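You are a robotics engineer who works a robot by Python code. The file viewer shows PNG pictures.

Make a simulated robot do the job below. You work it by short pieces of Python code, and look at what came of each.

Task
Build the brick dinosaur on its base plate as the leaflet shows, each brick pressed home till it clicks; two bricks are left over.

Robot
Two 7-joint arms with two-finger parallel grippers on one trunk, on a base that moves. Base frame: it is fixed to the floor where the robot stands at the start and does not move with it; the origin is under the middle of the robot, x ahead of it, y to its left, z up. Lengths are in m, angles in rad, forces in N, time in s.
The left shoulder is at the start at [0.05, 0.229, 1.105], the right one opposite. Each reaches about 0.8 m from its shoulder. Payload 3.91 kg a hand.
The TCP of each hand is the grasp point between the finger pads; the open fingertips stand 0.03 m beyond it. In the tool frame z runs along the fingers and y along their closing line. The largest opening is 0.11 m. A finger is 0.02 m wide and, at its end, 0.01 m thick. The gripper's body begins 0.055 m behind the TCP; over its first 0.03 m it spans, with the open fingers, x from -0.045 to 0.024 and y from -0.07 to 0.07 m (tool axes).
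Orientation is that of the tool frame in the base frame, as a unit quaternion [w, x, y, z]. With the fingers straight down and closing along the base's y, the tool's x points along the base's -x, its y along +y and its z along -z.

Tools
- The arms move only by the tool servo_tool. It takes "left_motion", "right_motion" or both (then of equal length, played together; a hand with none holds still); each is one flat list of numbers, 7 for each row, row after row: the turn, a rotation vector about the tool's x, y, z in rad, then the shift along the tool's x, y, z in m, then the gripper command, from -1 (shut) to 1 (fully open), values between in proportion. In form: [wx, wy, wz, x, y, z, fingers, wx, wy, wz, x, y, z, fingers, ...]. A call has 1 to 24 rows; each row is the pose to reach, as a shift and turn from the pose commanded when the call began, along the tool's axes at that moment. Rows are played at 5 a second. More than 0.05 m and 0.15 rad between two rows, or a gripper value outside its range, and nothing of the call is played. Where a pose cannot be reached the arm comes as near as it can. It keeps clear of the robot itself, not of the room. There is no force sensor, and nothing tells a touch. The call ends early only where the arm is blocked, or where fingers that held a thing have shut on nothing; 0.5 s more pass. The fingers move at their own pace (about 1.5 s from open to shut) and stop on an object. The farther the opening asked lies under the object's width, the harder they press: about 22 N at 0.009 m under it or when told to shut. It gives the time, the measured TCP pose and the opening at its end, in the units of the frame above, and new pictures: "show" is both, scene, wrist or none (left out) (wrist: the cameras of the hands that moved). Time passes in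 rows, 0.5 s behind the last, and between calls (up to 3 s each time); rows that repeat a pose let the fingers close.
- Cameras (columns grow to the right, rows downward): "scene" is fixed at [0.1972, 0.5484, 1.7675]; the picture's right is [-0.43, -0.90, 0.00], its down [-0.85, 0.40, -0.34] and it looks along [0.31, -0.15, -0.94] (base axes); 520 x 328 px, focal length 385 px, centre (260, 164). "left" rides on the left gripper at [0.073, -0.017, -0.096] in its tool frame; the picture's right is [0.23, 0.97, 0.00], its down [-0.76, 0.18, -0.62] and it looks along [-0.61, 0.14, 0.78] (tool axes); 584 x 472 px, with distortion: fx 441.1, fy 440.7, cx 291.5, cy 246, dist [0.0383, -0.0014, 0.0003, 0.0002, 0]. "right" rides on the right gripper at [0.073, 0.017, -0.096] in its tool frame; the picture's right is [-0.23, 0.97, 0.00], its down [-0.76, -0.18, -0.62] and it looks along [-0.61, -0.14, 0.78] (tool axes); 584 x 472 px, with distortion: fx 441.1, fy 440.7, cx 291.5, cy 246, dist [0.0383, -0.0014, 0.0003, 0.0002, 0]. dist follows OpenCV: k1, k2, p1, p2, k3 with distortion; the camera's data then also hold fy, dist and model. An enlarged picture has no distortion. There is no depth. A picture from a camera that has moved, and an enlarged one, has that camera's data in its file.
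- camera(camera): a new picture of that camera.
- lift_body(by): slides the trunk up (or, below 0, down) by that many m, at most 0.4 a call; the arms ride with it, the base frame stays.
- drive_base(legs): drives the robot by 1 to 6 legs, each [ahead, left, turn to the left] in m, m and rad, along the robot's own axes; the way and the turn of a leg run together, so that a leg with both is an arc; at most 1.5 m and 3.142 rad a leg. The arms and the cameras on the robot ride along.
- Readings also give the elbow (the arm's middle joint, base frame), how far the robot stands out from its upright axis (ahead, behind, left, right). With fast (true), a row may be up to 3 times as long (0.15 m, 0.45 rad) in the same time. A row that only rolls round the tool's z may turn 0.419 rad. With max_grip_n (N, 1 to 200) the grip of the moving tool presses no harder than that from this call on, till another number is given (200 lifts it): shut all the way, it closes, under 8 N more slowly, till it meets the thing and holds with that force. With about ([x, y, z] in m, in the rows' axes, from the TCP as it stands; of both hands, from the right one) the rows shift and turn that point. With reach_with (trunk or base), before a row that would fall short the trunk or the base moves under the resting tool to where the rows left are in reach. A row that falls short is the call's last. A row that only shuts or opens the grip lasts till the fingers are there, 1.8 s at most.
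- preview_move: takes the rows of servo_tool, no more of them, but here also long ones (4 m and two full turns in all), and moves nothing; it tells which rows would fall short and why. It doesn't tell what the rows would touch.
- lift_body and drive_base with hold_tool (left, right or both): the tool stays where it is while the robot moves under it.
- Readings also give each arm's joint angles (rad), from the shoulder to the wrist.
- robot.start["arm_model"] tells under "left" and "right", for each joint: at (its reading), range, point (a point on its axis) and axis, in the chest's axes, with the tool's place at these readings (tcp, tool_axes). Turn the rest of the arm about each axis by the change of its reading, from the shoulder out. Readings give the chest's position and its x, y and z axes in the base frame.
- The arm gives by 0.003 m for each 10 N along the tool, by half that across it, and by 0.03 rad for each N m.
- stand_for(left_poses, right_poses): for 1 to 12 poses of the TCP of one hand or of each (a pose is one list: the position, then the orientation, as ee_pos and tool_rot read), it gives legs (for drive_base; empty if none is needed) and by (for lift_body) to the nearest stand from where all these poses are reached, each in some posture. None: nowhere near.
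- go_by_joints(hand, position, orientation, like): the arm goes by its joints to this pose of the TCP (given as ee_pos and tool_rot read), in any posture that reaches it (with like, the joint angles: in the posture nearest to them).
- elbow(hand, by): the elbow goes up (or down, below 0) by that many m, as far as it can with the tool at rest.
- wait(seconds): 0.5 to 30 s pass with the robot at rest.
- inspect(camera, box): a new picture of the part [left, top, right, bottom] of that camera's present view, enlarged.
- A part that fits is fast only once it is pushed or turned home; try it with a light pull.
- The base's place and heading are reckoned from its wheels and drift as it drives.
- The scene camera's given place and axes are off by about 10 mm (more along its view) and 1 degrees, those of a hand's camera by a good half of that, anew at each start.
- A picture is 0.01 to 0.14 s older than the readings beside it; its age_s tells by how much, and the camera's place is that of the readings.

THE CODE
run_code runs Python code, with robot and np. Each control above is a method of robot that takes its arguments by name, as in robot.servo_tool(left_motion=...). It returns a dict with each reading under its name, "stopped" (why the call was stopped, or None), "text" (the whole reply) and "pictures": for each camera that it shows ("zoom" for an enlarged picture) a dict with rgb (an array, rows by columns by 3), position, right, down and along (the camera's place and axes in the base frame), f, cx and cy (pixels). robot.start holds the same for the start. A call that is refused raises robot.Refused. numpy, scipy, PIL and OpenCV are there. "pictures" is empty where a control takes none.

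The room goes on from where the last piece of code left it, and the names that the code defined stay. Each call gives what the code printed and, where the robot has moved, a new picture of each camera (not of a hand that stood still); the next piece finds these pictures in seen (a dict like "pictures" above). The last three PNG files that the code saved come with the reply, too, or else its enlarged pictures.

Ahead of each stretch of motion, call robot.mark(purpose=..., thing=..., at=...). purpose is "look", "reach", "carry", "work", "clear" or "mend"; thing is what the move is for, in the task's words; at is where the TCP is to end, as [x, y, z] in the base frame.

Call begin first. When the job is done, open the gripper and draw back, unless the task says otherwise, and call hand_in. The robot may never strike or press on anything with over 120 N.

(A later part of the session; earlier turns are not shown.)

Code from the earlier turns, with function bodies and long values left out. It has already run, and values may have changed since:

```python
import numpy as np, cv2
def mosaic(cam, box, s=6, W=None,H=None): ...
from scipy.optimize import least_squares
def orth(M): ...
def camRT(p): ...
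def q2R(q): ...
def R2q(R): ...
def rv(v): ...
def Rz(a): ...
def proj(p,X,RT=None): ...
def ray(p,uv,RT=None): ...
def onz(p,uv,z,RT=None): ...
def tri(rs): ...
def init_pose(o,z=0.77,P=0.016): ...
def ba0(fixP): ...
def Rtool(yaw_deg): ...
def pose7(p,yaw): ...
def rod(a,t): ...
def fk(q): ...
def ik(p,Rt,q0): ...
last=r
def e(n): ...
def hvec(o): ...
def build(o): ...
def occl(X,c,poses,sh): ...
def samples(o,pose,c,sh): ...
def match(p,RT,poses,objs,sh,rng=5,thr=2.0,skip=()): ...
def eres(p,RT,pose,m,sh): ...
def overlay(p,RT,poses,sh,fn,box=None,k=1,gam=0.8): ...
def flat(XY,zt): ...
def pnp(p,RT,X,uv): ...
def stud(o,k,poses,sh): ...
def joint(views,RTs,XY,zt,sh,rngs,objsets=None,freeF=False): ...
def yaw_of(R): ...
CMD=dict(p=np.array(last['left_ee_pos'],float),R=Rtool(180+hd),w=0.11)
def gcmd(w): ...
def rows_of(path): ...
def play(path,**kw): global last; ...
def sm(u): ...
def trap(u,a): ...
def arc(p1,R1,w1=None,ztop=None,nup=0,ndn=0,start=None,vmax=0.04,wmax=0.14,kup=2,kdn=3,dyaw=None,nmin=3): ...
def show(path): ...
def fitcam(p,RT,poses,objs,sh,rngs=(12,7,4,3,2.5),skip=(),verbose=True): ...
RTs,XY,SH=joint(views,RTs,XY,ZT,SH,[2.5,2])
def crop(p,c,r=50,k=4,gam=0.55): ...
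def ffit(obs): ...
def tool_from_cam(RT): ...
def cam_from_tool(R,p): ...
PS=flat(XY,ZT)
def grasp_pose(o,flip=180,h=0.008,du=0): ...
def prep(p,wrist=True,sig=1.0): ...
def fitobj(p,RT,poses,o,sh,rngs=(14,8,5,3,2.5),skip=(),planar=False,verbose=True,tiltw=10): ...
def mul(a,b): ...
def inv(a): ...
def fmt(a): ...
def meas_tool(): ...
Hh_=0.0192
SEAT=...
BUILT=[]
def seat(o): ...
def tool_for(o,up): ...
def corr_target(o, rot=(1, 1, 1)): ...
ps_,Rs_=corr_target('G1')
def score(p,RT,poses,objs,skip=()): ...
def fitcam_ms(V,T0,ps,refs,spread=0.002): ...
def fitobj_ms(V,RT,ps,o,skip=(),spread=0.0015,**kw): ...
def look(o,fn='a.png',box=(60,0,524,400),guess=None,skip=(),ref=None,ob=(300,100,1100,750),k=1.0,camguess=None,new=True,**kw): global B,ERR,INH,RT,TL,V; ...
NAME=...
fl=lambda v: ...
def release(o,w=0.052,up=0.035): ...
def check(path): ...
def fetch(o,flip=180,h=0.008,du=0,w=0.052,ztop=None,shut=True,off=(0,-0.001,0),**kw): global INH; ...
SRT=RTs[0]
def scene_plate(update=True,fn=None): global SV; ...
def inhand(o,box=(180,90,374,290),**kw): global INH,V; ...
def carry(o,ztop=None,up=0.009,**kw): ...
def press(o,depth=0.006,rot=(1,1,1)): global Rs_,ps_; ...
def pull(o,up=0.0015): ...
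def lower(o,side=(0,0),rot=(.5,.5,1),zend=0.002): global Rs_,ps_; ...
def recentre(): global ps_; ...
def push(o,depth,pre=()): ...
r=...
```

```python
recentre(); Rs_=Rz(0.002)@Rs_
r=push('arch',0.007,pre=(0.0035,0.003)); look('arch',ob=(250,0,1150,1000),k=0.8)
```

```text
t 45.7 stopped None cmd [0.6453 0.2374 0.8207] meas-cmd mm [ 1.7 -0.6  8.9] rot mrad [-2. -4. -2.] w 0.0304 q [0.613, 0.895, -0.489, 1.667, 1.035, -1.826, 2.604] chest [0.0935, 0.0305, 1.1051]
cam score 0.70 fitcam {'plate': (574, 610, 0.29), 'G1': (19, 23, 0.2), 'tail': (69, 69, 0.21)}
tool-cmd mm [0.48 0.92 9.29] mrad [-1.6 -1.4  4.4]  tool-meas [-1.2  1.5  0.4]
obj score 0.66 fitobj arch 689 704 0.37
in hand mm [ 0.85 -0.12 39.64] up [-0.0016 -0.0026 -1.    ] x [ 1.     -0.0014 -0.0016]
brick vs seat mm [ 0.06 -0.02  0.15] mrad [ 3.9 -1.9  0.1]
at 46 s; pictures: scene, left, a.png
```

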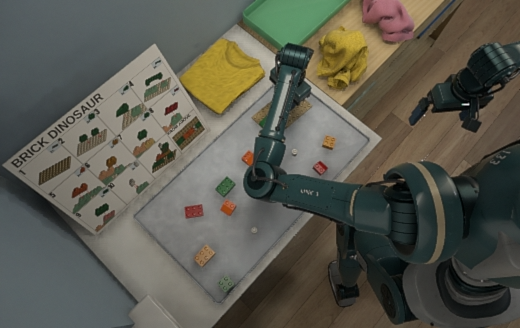

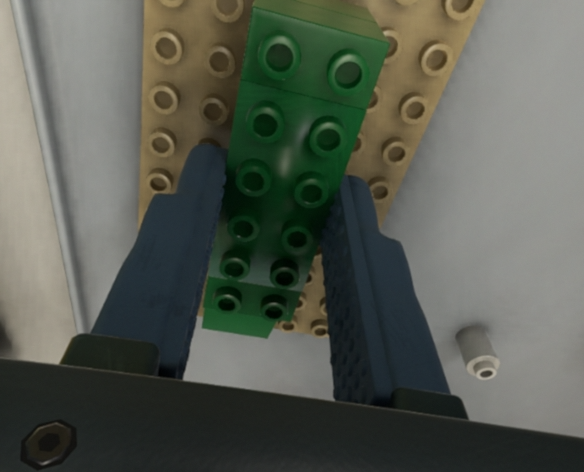

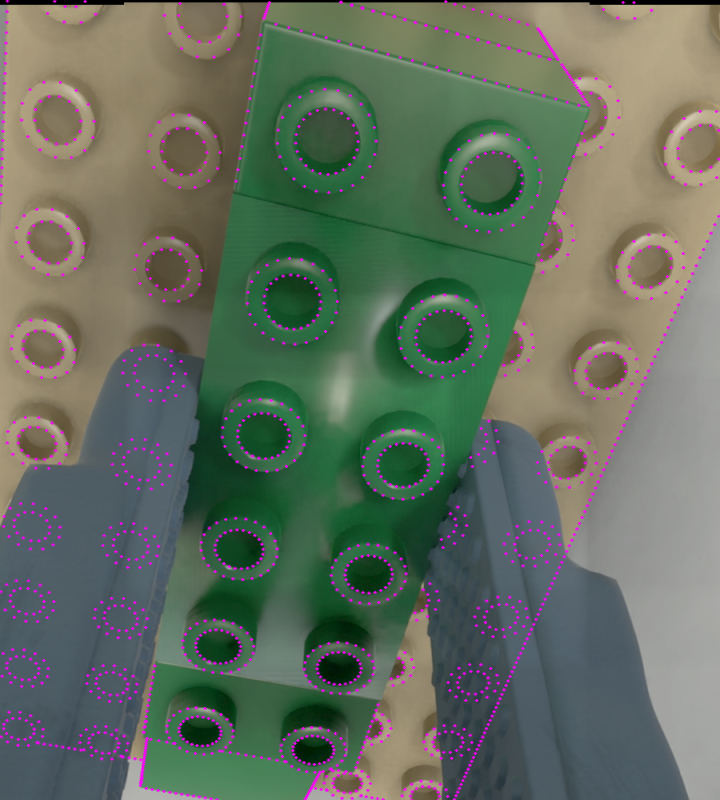

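```python
r=pull('arch',up=0.003); look('arch',fn=None)
SEAT['O2'],SEAT['O1']=(1,0,0.0064+2*Hh_),(-1,0,0.0064+2*Hh_); NAME['O2'],NAME['O1']='orange slope brick (front spike)','orange slope brick (rear spike)'
if abs(ERR[1][2])<0.0005:
    ps_=ps_+[0,0,0.001]
    r=release('arch',w=0.048)
    r=fetch('O2',flip=0,h=0.005,w=0.048,du=0.0005,off=(0,-0.0007,0),ztop=CMD['p'][2]+0.003,kdn=3)
    inhand('O2'); scene_plate(fn='s.png'); print(last['left_elbow'])
```

```text
t 46.5 stopped None cmd [0.6453 0.2374 0.8307] meas-cmd mm [ 0.2 -1.2 -1.3] rot mrad [-0.  2.  1.] w 0.0304 q [0.613, 0.897, -0.487, 1.672, 1.04, -1.834, 2.608] chest [0.0945, 0.0311, 1.1052]
cam score 0.71 fitcam {'plate': (576, 586, 0.3), 'G1': (34, 51, 0.42), 'tail': (68, 68, 0.24)}
tool-cmd mm [ 0.41  0.87 -0.71] mrad [-0.8 -2.3  4.2]  tool-meas [0.2 2.  0.6]
obj score 0.67 fitobj arch 686 704 0.35
in hand mm [ 0.85 -0.12 39.63] up [-0.0016 -0.0028 -1.    ] x [ 1.     -0.0013 -0.0016]
brick vs seat mm [ 0.07 -0.05  0.15] mrad [ 4.7 -1.4 -0.1]
t 48.1 stopped None cmd [0.6453 0.2374 0.8637] meas-cmd mm [ 0.9 -0.5  0.1] rot mrad [-0.  3. -2.] w 0.0476 q [0.698, 0.929, -0.513, 1.695, 1.105, -1.89, 2.639] chest [0.0945, 0.0311, 1.1057]
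15 rows
t 52.0 stopped None cmd [0.4377 0.5102 0.7996] meas-cmd mm [-0.1 -1.2 -0.9] rot mrad [ 4. -2.  0.] w 0.0309 q [0.391, 2.077, -1.342, 1.957, 1.833, -0.609, 2.274] chest [0.0941, 0.0314, 1.1055]
obj score 0.64 fitobj O2 200 204 0.4
in hand mm [-0.1  -0.26 34.58] up [-0.0014  0.0032 -1.    ] x [ 1.      0.0014 -0.0014]
plate moved mm [-0.05  0.31  0.  ] mrad [ 0.   0.  -2.4] score 0.86
[0.26, 0.5111, 1.2294]
at 52 s; pictures: scene, left, h.png, s.png
```

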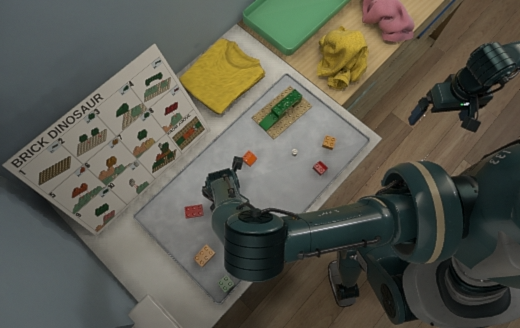

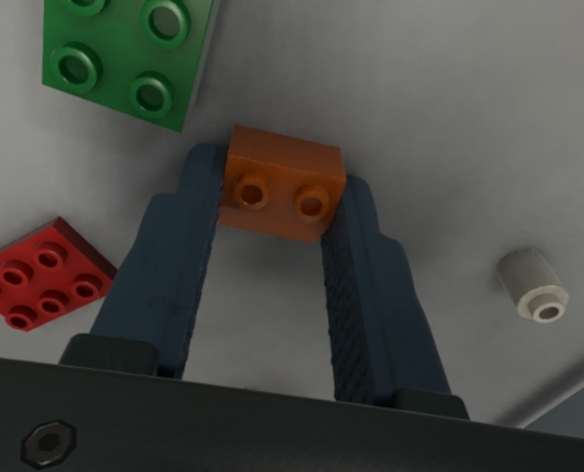

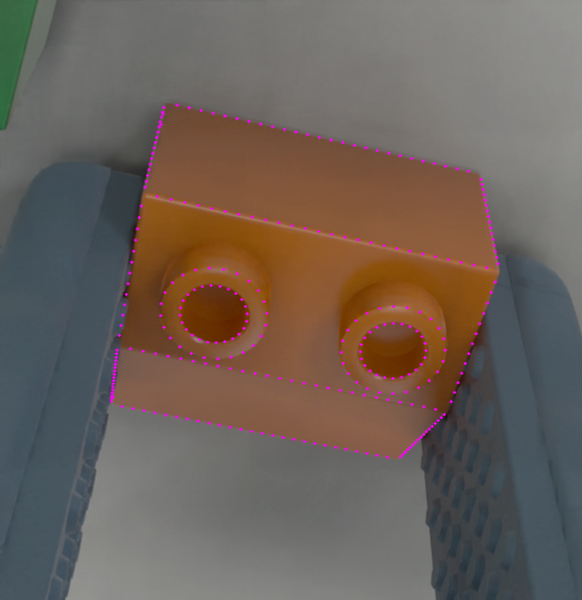

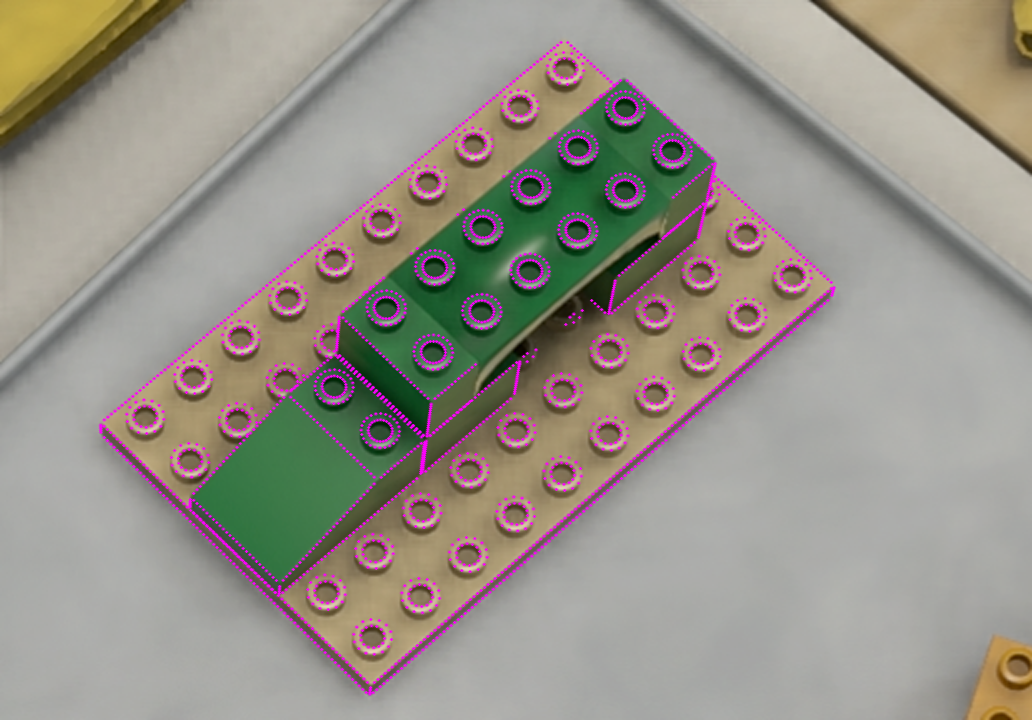

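```python
OFFP=np.array([-0.0005,-0.0010,-0.0005])
r=carry('O2',up=0.008,ndn=2,kdn=2)
look('O2',ob=None,k=0.7)
```

```text
16 rows
t 55.7 stopped None cmd [0.6458 0.2368 0.8515] meas-cmd mm [ 0.3 -1.3  1. ] rot mrad [-2.  0.  6.] w 0.0309 q [0.7, 0.942, -0.56, 1.681, 1.121, -1.841, 2.653] chest [0.0953, 0.031, 1.1055]
cam score 0.69 fitcam {'plate': (624, 633, 0.31), 'G1': (21, 21, 0.11), 'tail': (71, 71, 0.26), 'arch': (418, 434, 0.36)}
tool-cmd mm [0.36 0.56 1.83] mrad [-1.4  3.6  6.4]  tool-meas [0.  1.8 0.8]
obj score 0.70 fitobj O2 242 242 0.5
in hand mm [ 0.15 -0.37 34.28] up [-0.0009  0.0053 -1.    ] x [ 1.      0.0053 -0.0008]
brick vs seat mm [ 0.63 -0.29  9.63] mrad [-1.8  0.4  2.5]
at 56 s; pictures: scene, left, a.png
```

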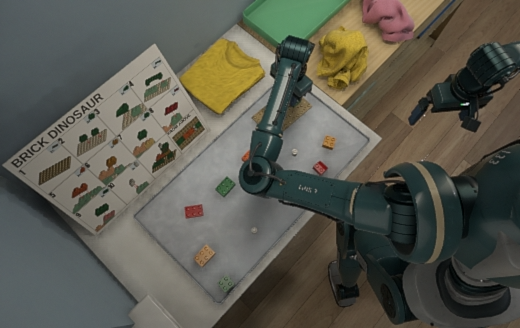

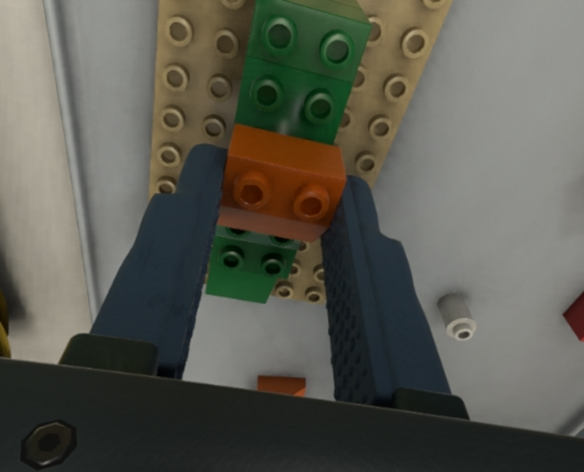

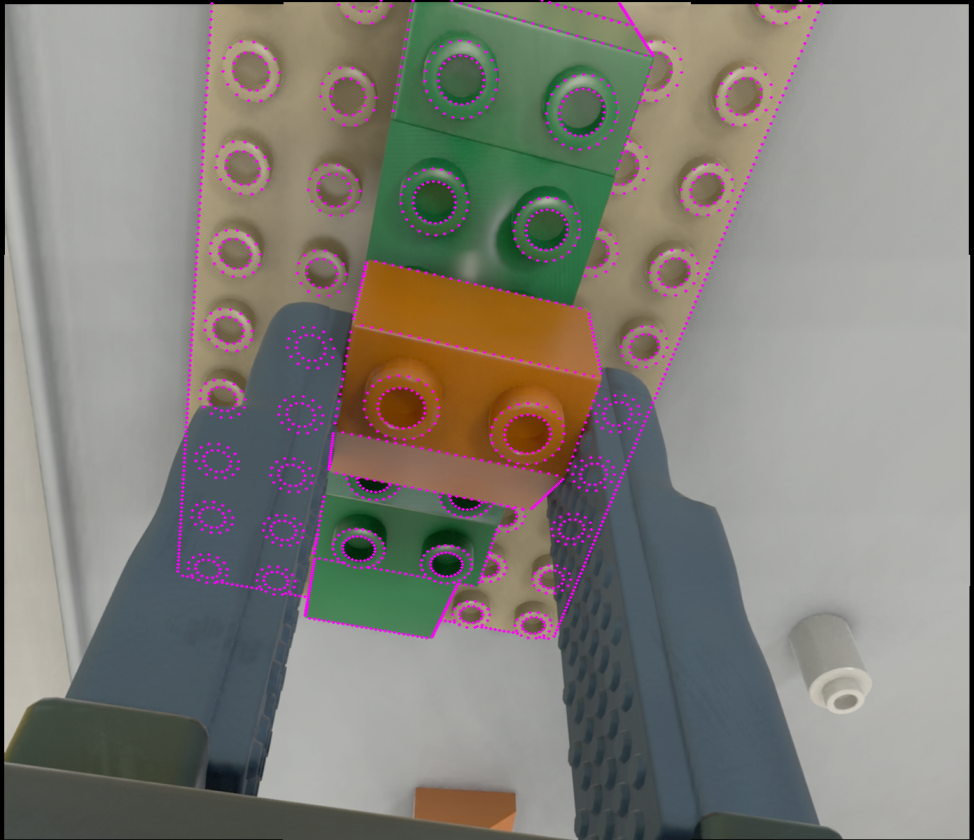

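```python
def press(o,depth=0.006,rot=(.5,.5,.7),bias=(0,0),side=(0,0)):
    global ps_,Rs_
    ps_,Rs_=corr_target(o,np.array(rot)); z0=ERR[1][2]; ps_=ps_+PS['plate'][0]@np.r_[bias,0]
    robot.mark(purpose='work',thing=NAME[o]+', press home',at=fl(ps_))
    zs=[max(z0-0.002,0.006),0.0052,0.0035,0.001]+list(np.linspace(0.001,-depth,int(np.ceil((depth+0.001)/0.003))+1)[1:])
    return play([(ps_+[0,0,z],Rs_,0.0) for z in zs])
r=press('O2',bias=(0.0002,-0.0003)); look('O2')
if abs(ERR[1][2])<0.0007: r=pull('O2',0.003); look('O2')
```

```text
t 57.4 stopped None cmd [0.6456 0.2372 0.8359] meas-cmd mm [ 0.3 -1.6 11.4] rot mrad [-1. -7. -5.] w 0.031 q [0.686, 0.942, -0.559, 1.677, 1.112, -1.822, 2.637] chest [0.0932, 0.0297, 1.1055]
cam score 0.69 fitcam {'plate': (617, 626, 0.3), 'G1': (23, 23, 0.04), 'tail': (77, 77, 0.24), 'arch': (466, 478, 0.37)}
tool-cmd mm [-0.55  0.21 12.48] mrad [-0.6 -5.4 -1.4]  tool-meas [-0.9  1.8  1. ]
obj score 0.72 fitobj O2 244 244 0.42
in hand mm [ 0.07 -0.46 34.2 ] up [ 0.0032  0.0125 -0.9999] x [1.     0.0059 0.0033]
brick vs seat mm [ 0.23 -0.89  4.74] mrad [15.1  2.1 -7.7]
at 57 s; pictures: scene, left, a.png
```

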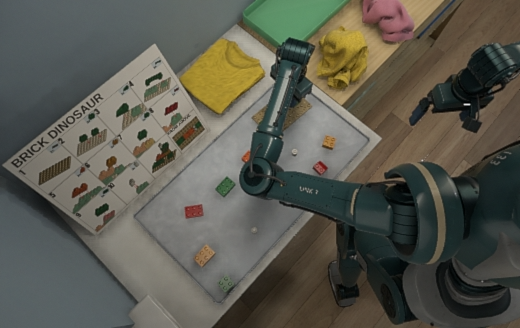

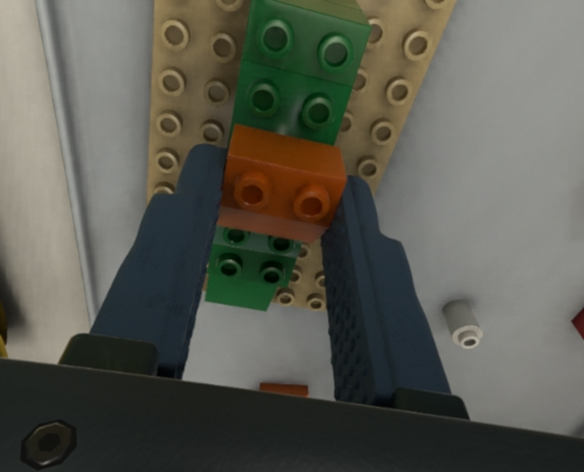

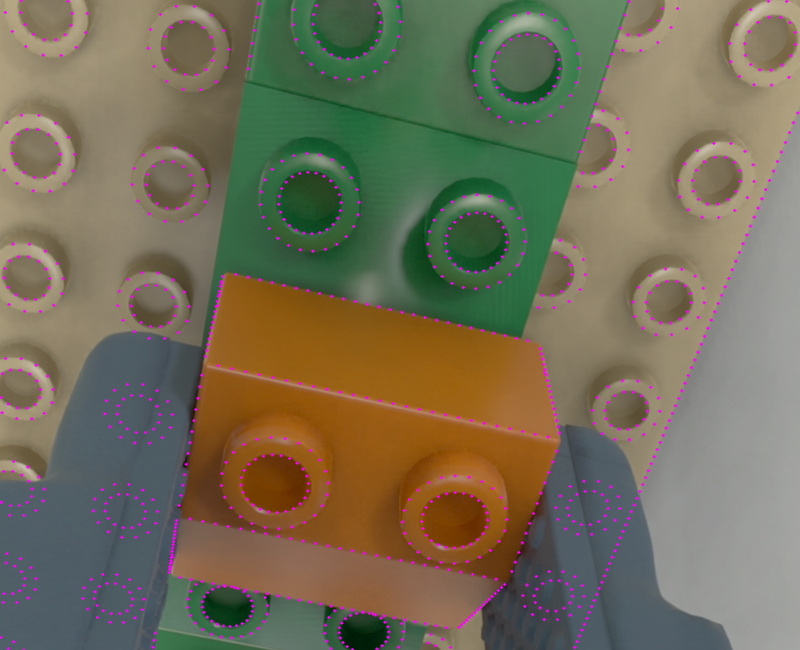

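```python
robot.mark(purpose='mend',thing=NAME['O2']+', centre it on the studs',at=fl(ps_+[0,0,.004]))
p_old=ps_.copy(); ps_=ps_+PS['plate'][0]@[-0.0002,0.0007,0]; Rs_=Rz(0.003)@Rs_
r=play([(p_old+[0,0,0.0],Rs_,0.0),(ps_+[0,0,0.0045],Rs_,0.0)]); look('O2')
```

```text
t 58.1 stopped None cmd [0.6462 0.2376 0.8464] meas-cmd mm [ 1.8 -2.4 -0.2] rot mrad [-3.  1. -1.] w 0.0307 q [0.693, 0.939, -0.56, 1.674, 1.114, -1.833, 2.644] chest [0.0947, 0.0314, 1.1049]
cam score 0.67 fitcam {'plate': (617, 635, 0.29), 'G1': (26, 26, 0.07), 'tail': (78, 78, 0.29), 'arch': (467, 490, 0.34)}
tool-cmd mm [-0.23  0.05  1.72] mrad [-1.3  1.7  3.1]  tool-meas [-2.   2.4  1.9]
obj score 0.69 fitobj O2 243 243 0.47
in hand mm [ 0.   -0.48 34.05] up [ 0.0076  0.0147 -0.9999] x [1.     0.0052 0.0077]
brick vs seat mm [ 0.16 -0.15  4.62] mrad [10.3  8.2  0.4]
at 58 s; pictures: scene, a.png
```

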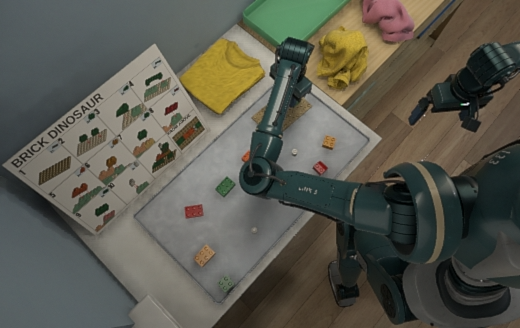

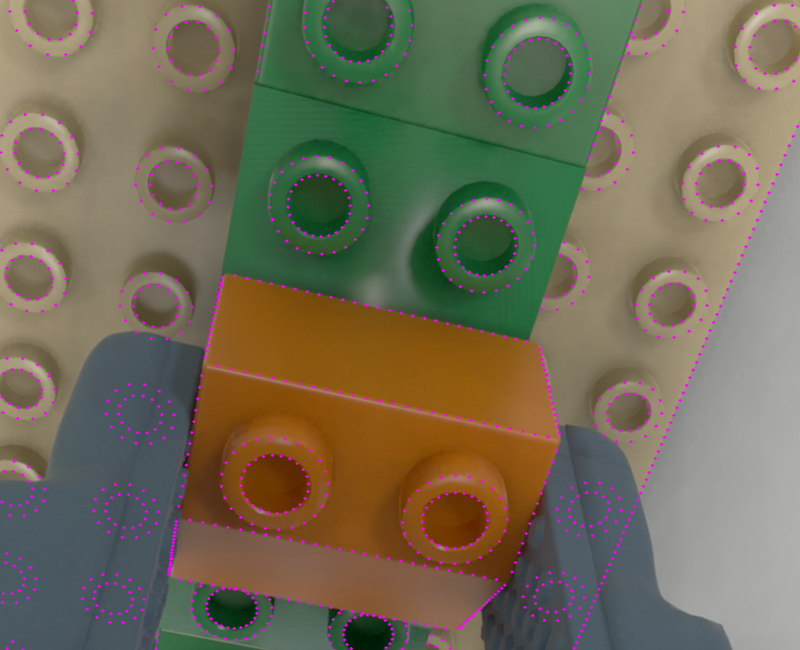

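```python
r=push('O2',0.0055); look('O2')
if abs(ERR[1][2])<0.0009: r=pull('O2',0.002); look('O2')
```

```text
t 59.2 stopped None cmd [0.6462 0.2376 0.8364] meas-cmd mm [ 0.5 -1.5  7.1] rot mrad [-4. -5. -1.] w 0.0307 q [0.681, 0.939, -0.559, 1.672, 1.108, -1.815, 2.641] chest [0.0947, 0.031, 1.1046]
cam score 0.69 fitcam {'plate': (604, 614, 0.29), 'G1': (30, 32, 0.06), 'tail': (80, 81, 0.23), 'arch': (495, 506, 0.38)}
tool-cmd mm [0.14 0.13 7.74] mrad [-3.1 -1.6  0.7]  tool-meas [-0.4  1.6  0.6]
obj score 0.71 fitobj O2 243 244 0.4
in hand mm [-0.01 -0.48 34.06] up [ 0.0068  0.0133 -0.9999] x [1.     0.0054 0.0068]
brick vs seat mm [0.28 0.31 0.64] mrad [11.5  4.6 -2.1]
t 60.1 stopped None cmd [0.6462 0.2376 0.8439] meas-cmd mm [-0.5 -1.2  0.1] rot mrad [-3.  1.  2.] w 0.0307 q [0.682, 0.941, -0.559, 1.676, 1.11, -1.826, 2.644] chest [0.0944, 0.0317, 1.1041]
cam score 0.69 fitcam {'plate': (602, 611, 0.29), 'G1': (31, 32, 0.07), 'tail': (82, 82, 0.23), 'arch': (493, 505, 0.36)}
tool-cmd mm [0.25 0.1  0.24] mrad [-2.2  2.1  0.7]  tool-meas [0.7 1.3 0.1]
obj score 0.71 fitobj O2 243 243 0.39
in hand mm [-0.02 -0.48 34.06] up [ 0.0064  0.0133 -0.9999] x [1.     0.0051 0.0065]
brick vs seat mm [0.27 0.31 0.63] mrad [ 8.3  6.3 -1.8]
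at 60 s; pictures: scene, left, a.png
```

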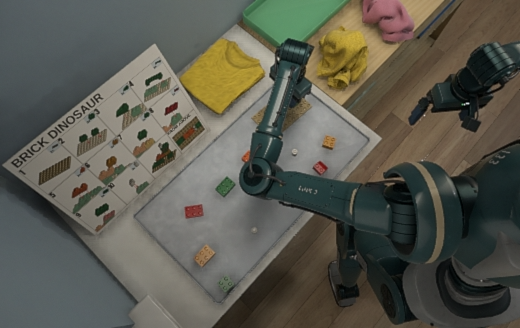

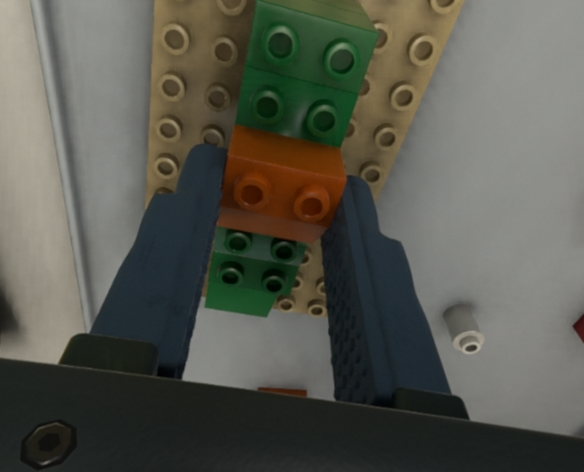

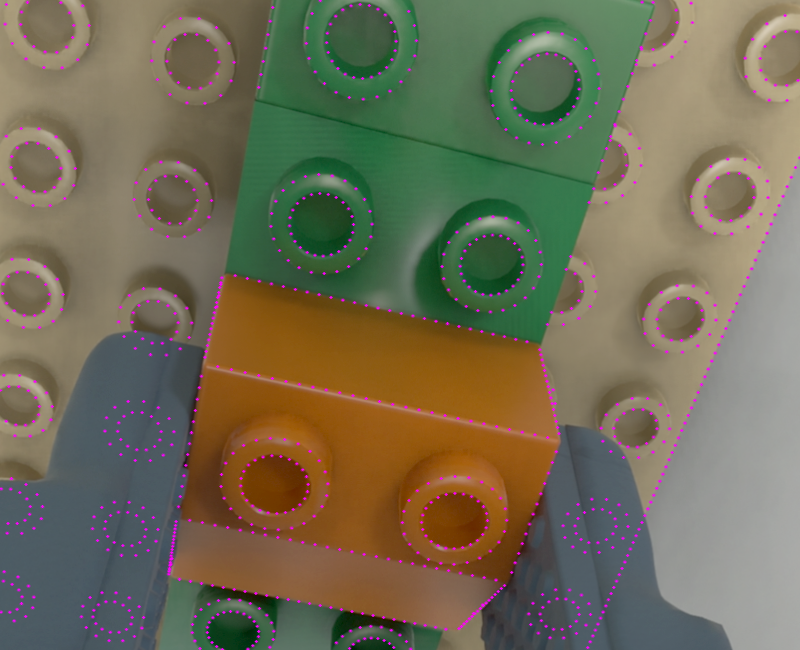

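```python
def scene_obj(o,fn=None):
    ps={n:PS[n] for n in ['plate']+BUILT}; R,t=ps[o]
    for rng in (4,3,2,2):
        m=match(SV,SRT,ps,[o],SH,rng=rng)[o]; t1=ps[o][1]
        s=least_squares(lambda x:eres(SV,SRT,(R,t1+[0,0,x[0]]),m,SH),[0.],loss='cauchy',f_scale=.5,x_scale=1e-3); ps[o]=(R,t1+[0,0,s.x[0]])
    print(o,'height over seat by scene camera mm %.2f'%((ps[o][1][2]-t[2])*1000),'score %.2f'%score(SV,SRT,ps,[o]))
r=release('O2',w=0.048)
r=fetch('O1',flip=180,h=0.005,w=0.048,du=0.0005,off=(0,-0.0007,0),ztop=CMD['p'][2]+0.002,kdn=4)
inhand('O1'); scene_plate(fn='s.png'); print(last['left_elbow'])
for o in BUILT: scene_obj(o)
```

```text
t 61.7 stopped None cmd [0.6462 0.2376 0.8769] meas-cmd mm [ 1.8 -1.2 -0.3] rot mrad [-1.  3.  2.] w 0.0478 q [0.77, 0.96, -0.581, 1.686, 1.166, -1.885, 2.665] chest [0.0944, 0.0317, 1.1044]
16 rows
t 65.7 stopped None cmd [0.5438 0.4016 0.7996] meas-cmd mm [-0.4  0.5 -1.6] rot mrad [-1. -2. -2.] w 0.0308 q [0.248, 1.733, -0.775, 1.897, 1.56, -1.025, 1.037] chest [0.0943, 0.0316, 1.1044]
obj score 0.67 fitobj O1 205 217 0.34
in hand mm [ 0.42 -0.31 34.54] up [ 0.0032  0.0052 -1.    ] x [-1.     -0.0026 -0.0032]
plate moved mm [-0.53  0.66  0.  ] mrad [0.  0.  3.6] score 0.84
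[0.3181, 0.523, 1.1427]
G1 height over seat by scene camera mm 0.33 score 0.81
G2 height over seat by scene camera mm -0.05 score 0.58
tail height over seat by scene camera mm -0.02 score 0.74
arch height over seat by scene camera mm -0.12 score 0.80
O2 height over seat by scene camera mm 0.07 score 0.87
at 66 s; pictures: scene, left, h.png, s.png
```

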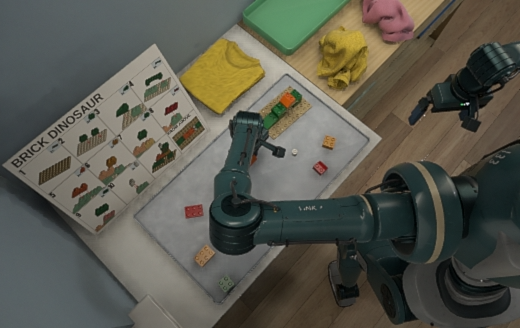

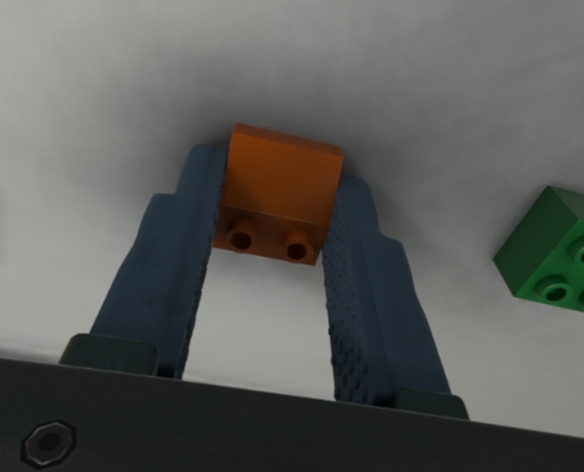

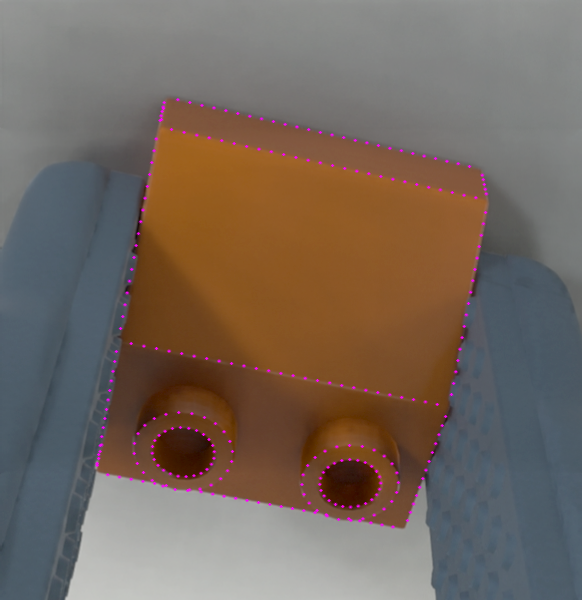

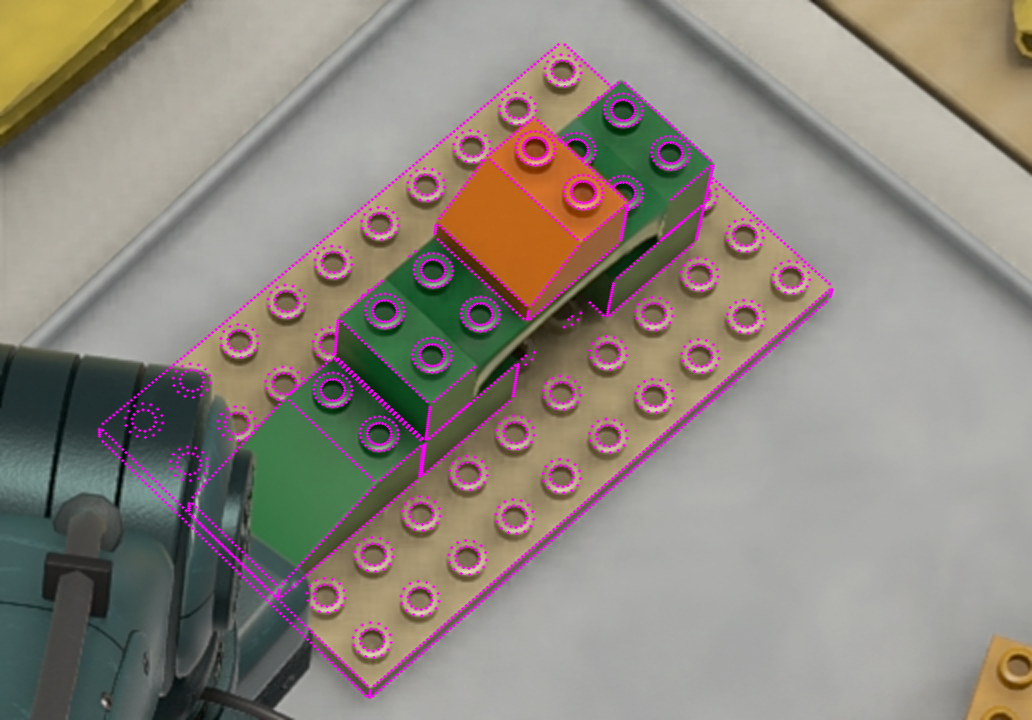

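```python
OFFP=np.array([-0.0001,-0.0008,-0.0005])+PS['plate'][0]@[-0.0006,0,0]
r=carry('O1',up=0.010,ndn=2,kdn=2,nup=1,kup=3)
look('O1',ob=None,k=0.7)
```

```text
18 rows
t 69.7 stopped None cmd [0.6355 0.2682 0.8534] meas-cmd mm [ 0.8 -1.8 -1.6] rot mrad [ 3.  1. -4.] w 0.0307 q [0.677, 1.079, -0.599, 1.728, 1.206, -1.763, -0.501] chest [0.0943, 0.0317, 1.1044]
cam score 0.62 fitcam {'plate': (574, 596, 0.46), 'G2': (37, 39, 0.44), 'tail': (162, 206, 0.35), 'arch': (226, 244, 0.29), 'O2': (176, 177, 0.53)}
tool-cmd mm [0.07 0.08 0.38] mrad [ 3.5 -1.9  3.3]  tool-meas [-0.7  1.9  2. ]
obj score 0.70 fitobj O1 216 223 0.27
in hand mm [ 0.43 -0.33 34.39] up [ 0.0073  0.0059 -1.    ] x [-1.     -0.005  -0.0073]
brick vs seat mm [-0.02 -0.18 10.02] mrad [ 2.3 -1.4  0.8]
at 70 s; pictures: scene, left, a.png
```

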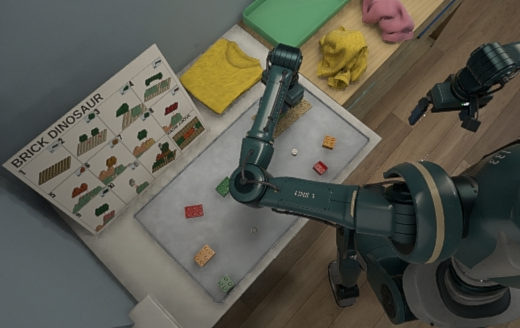

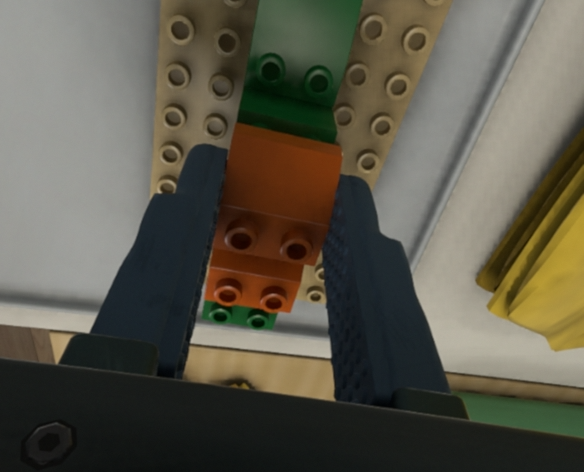

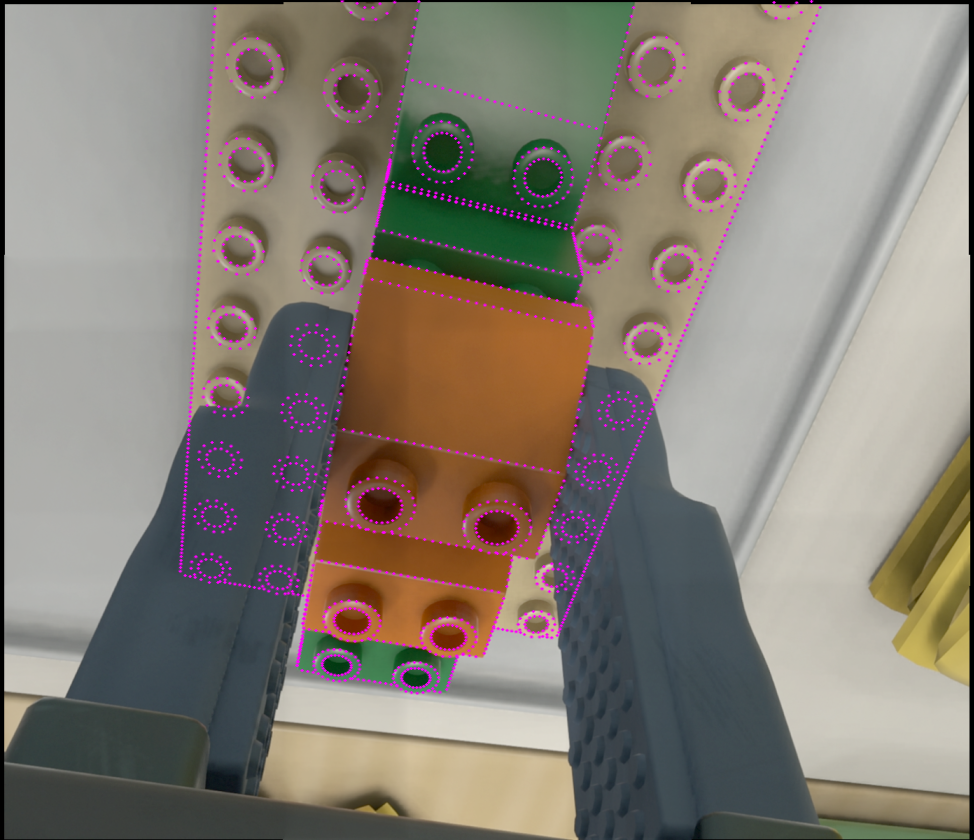

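```python
def settle_and_push(o,depth,tol=0.00045,bias=(0,0),**kw):
    global ps_
    ev=ERR[1][:2]-bias
    if np.abs(ev).max()<tol: return push(o,depth)
    ps_=ps_-PS['plate'][0]@np.r_[ev,0]*0.9
    return push(o,depth,pre=(0.004,0.003))
r=lower('O1',zend=0.003); look('O1')
if np.abs(ERR[1][:2]).max()<0.0012 and ERR[1][2]<0.0052:
    r=settle_and_push('O1',0.006,bias=(-0.0002,0)); look('O1')
    if abs(ERR[1][2])<0.0009: r=pull('O1',0.002); look('O1')
```

```text
t 70.7 stopped None cmd [0.6357 0.2682 0.8464] meas-cmd mm [ 0.3 -1.   0.9] rot mrad [ 1.  1. -3.] w 0.0307 q [0.667, 1.077, -0.602, 1.723, 1.199, -1.747, -0.506] chest [0.094, 0.0316, 1.1045]
cam score 0.62 fitcam {'plate': (575, 594, 0.41), 'G2': (29, 34, 0.37), 'tail': (154, 203, 0.32), 'arch': (217, 229, 0.3), 'O2': (158, 160, 0.46)}
tool-cmd mm [0.4  0.55 2.1 ] mrad [ 2.  -4.5  0. ]  tool-meas [0.1 1.6 1.2]
obj score 0.72 fitobj O1 217 223 0.29
in hand mm [ 0.43 -0.37 34.38] up [ 0.0072  0.0067 -1.    ] x [-1.     -0.0042 -0.0072]
brick vs seat mm [-0.27  0.5   4.73] mrad [ 2.4 -2.9 -2.5]
t 72.1 stopped None cmd [0.6353 0.268  0.8374] meas-cmd mm [ 1.1 -1.8  6.4] rot mrad [ 1. -6. -3.] w 0.0307 q [0.654, 1.077, -0.602, 1.723, 1.194, -1.731, -0.506] chest [0.0946, 0.0318, 1.1055]
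cam score 0.62 fitcam {'plate': (560, 581, 0.4), 'G2': (38, 43, 0.5), 'tail': (167, 211, 0.33), 'arch': (213, 236, 0.28), 'O2': (187, 188, 0.52)}
tool-cmd mm [-0.07  0.54  8.73] mrad [  1.2 -10.6   0.2]  tool-meas [-1.1  2.4  2.3]
obj score 0.73 fitobj O1 213 223 0.27
in hand mm [ 0.39 -0.28 34.44] up [ 0.0072  0.0042 -1.    ] x [-1.     -0.0043 -0.0072]
brick vs seat mm [-0.22 -0.12  2.31] mrad [10.3 -5.5 -2.3]
at 72 s; pictures: scene, left, a.png
```

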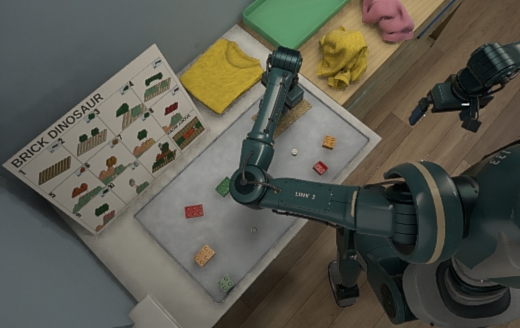

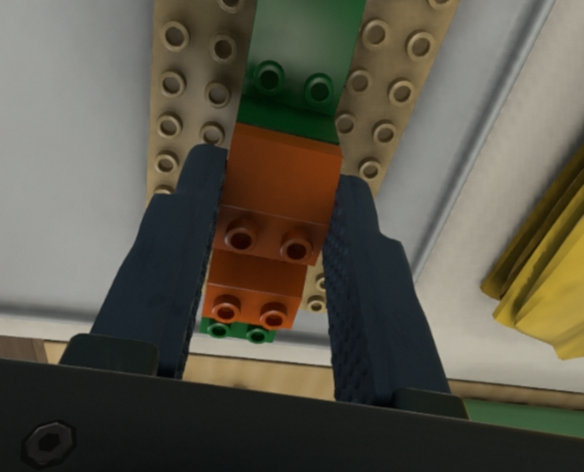

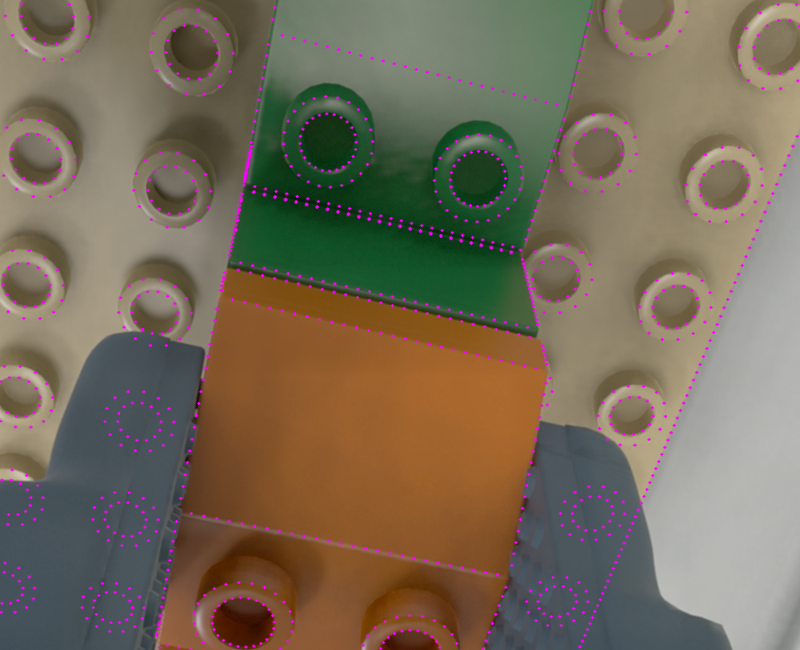

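```python
r=push('O1',0.0095); look('O1')
if abs(ERR[1][2])<0.0009: r=pull('O1',0.002); look('O1')
```

```text
t 72.7 stopped None cmd [0.6353 0.268  0.8339] meas-cmd mm [ 1.1 -1.8  9.7] rot mrad [-1. -5. -3.] w 0.0308 q [0.654, 1.075, -0.602, 1.719, 1.192, -1.731, -0.508] chest [0.094, 0.0309, 1.1054]
cam score 0.62 fitcam {'plate': (558, 578, 0.39), 'G2': (35, 39, 0.49), 'tail': (168, 208, 0.29), 'arch': (212, 230, 0.26), 'O2': (183, 184, 0.52)}
tool-cmd mm [ 0.02  0.66 10.34] mrad [-1.7 -9.2 -0.7]  tool-meas [-1.1  2.5  0.7]
obj score 0.72 fitobj O1 217 223 0.26
in hand mm [ 0.44 -0.32 34.35] up [ 0.0066  0.0067 -1.    ] x [-1.     -0.0042 -0.0066]
brick vs seat mm [-0.27 -0.12  0.5 ] mrad [ 5.6 -7.2 -3.2]
t 73.5 stopped None cmd [0.6353 0.268  0.8454] meas-cmd mm [-0.4 -1.4 -2.2] rot mrad [ 7.  2. -3.] w 0.0307 q [0.66, 1.079, -0.602, 1.728, 1.197, -1.744, -0.501] chest [0.0953, 0.0313, 1.1048]
cam score 0.63 fitcam {'plate': (559, 584, 0.42), 'G2': (35, 36, 0.47), 'tail': (165, 206, 0.27), 'arch': (208, 219, 0.23), 'O2': (182, 183, 0.49)}
tool-cmd mm [ 0.17  0.6  -1.31] mrad [-0.  -5.4 -0.5]  tool-meas [0.6 2.  0.9]
obj score 0.72 fitobj O1 221 227 0.29
in hand mm [ 0.45 -0.38 34.25] up [ 0.0071  0.0123 -0.9999] x [-1.     -0.0049 -0.0072]
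brick vs seat mm [-0.27 -0.16  0.46] mrad [-3.1 -5.  -3.7]
at 73 s; pictures: scene, a.png
```

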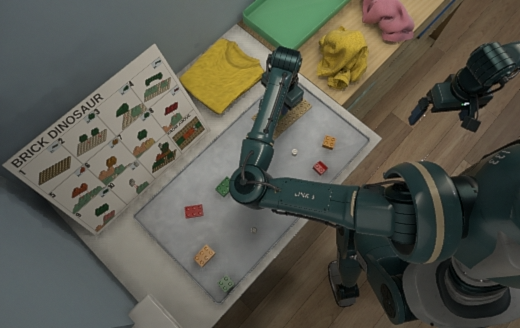

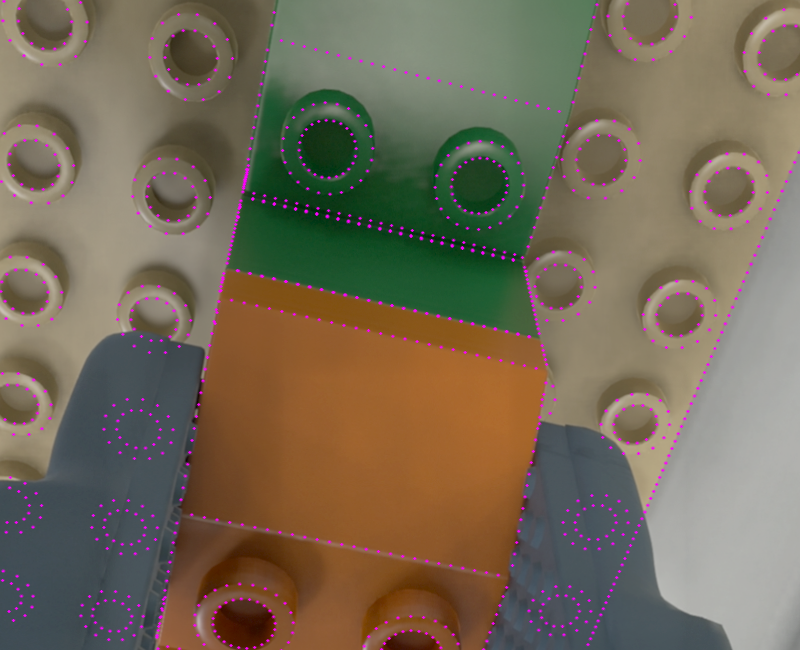

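```python
r=release('O1',w=0.048)
r=fetch('Y22',flip=180,h=0.006,w=0.048,off=(0,-0.0007,0),ztop=CMD['p'][2]+0.002,kdn=3)
inhand('Y22'); scene_plate(fn='s.png'); print(last['left_elbow'])
for o in BUILT[-2:]: scene_obj(o)
```

```text
t 75.0 stopped None cmd [0.6353 0.268  0.8784] meas-cmd mm [ 0.8 -0.6 -0. ] rot mrad [ 7.  2. -3.] w 0.0476 q [0.723, 1.086, -0.579, 1.745, 1.234, -1.826, -0.49] chest [0.0952, 0.0313, 1.105]
10 rows
t 77.9 stopped None cmd [0.4949 0.174  0.8006] meas-cmd mm [-0.4 -1.  -0. ] rot mrad [ 4.  0. -4.] w 0.0309 q [0.49, 1.042, -0.763, 2.215, 1.079, -1.695, 0.485] chest [0.0952, 0.0313, 1.1049]
obj score 0.68 fitobj Y22 278 286 0.31
in hand mm [ 0.14 -0.31 36.09] up [ 0.001   0.0084 -1.    ] x [-1.      0.0034 -0.001 ]
plate moved mm [ 0.17 -0.35  0.  ] mrad [ 0.   0.  -0.1] score 0.86
[0.3846, 0.4502, 0.9657]
O2 height over seat by scene camera mm 0.08 score 0.84
O1 height over seat by scene camera mm -0.15 score 0.89
at 78 s; pictures: scene, left, h.png, s.png
```

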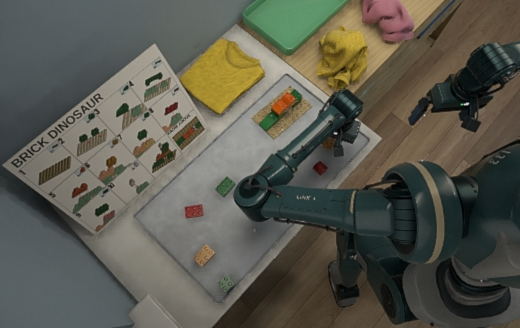

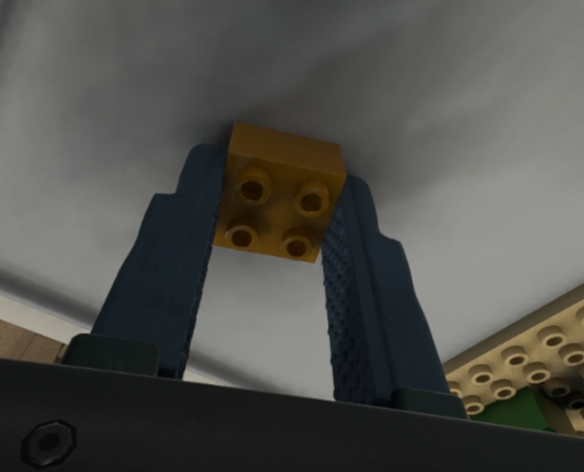

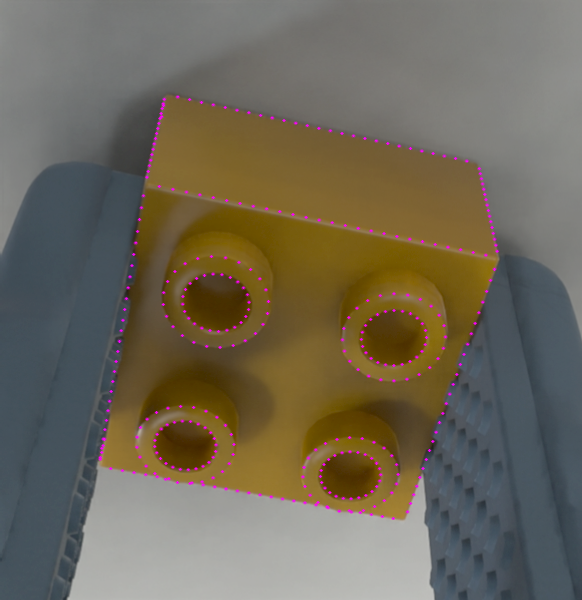

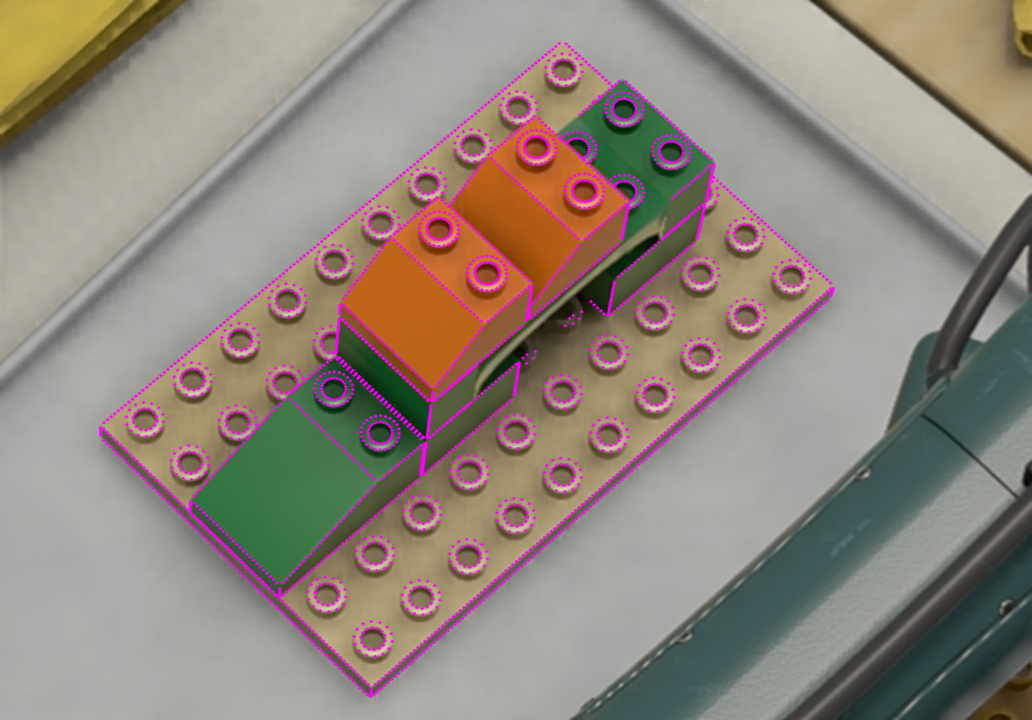

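```python
OFFP=np.array([-0.0001,-0.0006,-0.0005])+PS['plate'][0]@[0.0015,0,0]
r=carry('Y22',up=0.025,ztop=0.884,ndn=1,kdn=2,nup=1,kup=3)
look('Y22',ob=None,k=0.7,fn='b.png')
if abs(ERR[1][0]-0.0015)<0.002 and abs(ERR[1][1])<0.002:
    r=lower('Y22',side=(0.0012,0),zend=0.003); look('Y22')
```

```text
9 rows
t 80.0 stopped None cmd [0.6569 0.2058 0.87  ] meas-cmd mm [-0.9 -0.8 -1. ] rot mrad [ 4. -3.  0.] w 0.0309 q [0.956, 0.963, -0.862, 1.655, 1.232, -1.77, -0.389] chest [0.0953, 0.0313, 1.1046]
cam score 0.64 fitcam {'plate': (479, 493, 0.41), 'arch': (52, 52, 0.39), 'O2': (214, 217, 0.38), 'O1': (15, 15, 0.19)}
tool-cmd mm [-0.69  0.68  2.15] mrad [-0.2 -6.3  1.2]  tool-meas [0.2 1.5 3.1]
obj score 0.66 fitobj Y22 291 304 0.41
in hand mm [ 0.06 -0.26 36.17] up [ 0.0009  0.0064 -1.    ] x [-1.      0.0028 -0.0009]
brick vs seat mm [ 1.33 -0.46 26.57] mrad [ 7.9 -2.1  0.6]
t 81.5 stopped None cmd [0.657  0.2072 0.8464] meas-cmd mm [ 0.8 -0.9  2.2] rot mrad [ 0. -2.  1.] w 0.0309 q [0.92, 0.96, -0.873, 1.63, 1.215, -1.723, -0.407] chest [0.0948, 0.0312, 1.1047]
cam score 0.67 fitcam {'plate': (440, 453, 0.34), 'O2': (197, 209, 0.37), 'O1': (65, 66, 0.19)}
tool-cmd mm [-0.01  1.35  3.51] mrad [-1.6 -5.2  3.9]  tool-meas [-0.8  2.3  1.3]
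obj score 0.67 fitobj Y22 239 255 0.3
in hand mm [-0.13 -0.2  36.35] up [ 0.005   0.0051 -1.    ] x [-1.      0.0038 -0.005 ]
brick vs seat mm [-0.2   0.87  4.17] mrad [ 3.7 -6.1  3.8]
at 82 s; pictures: scene, left, b.png, a.png
```

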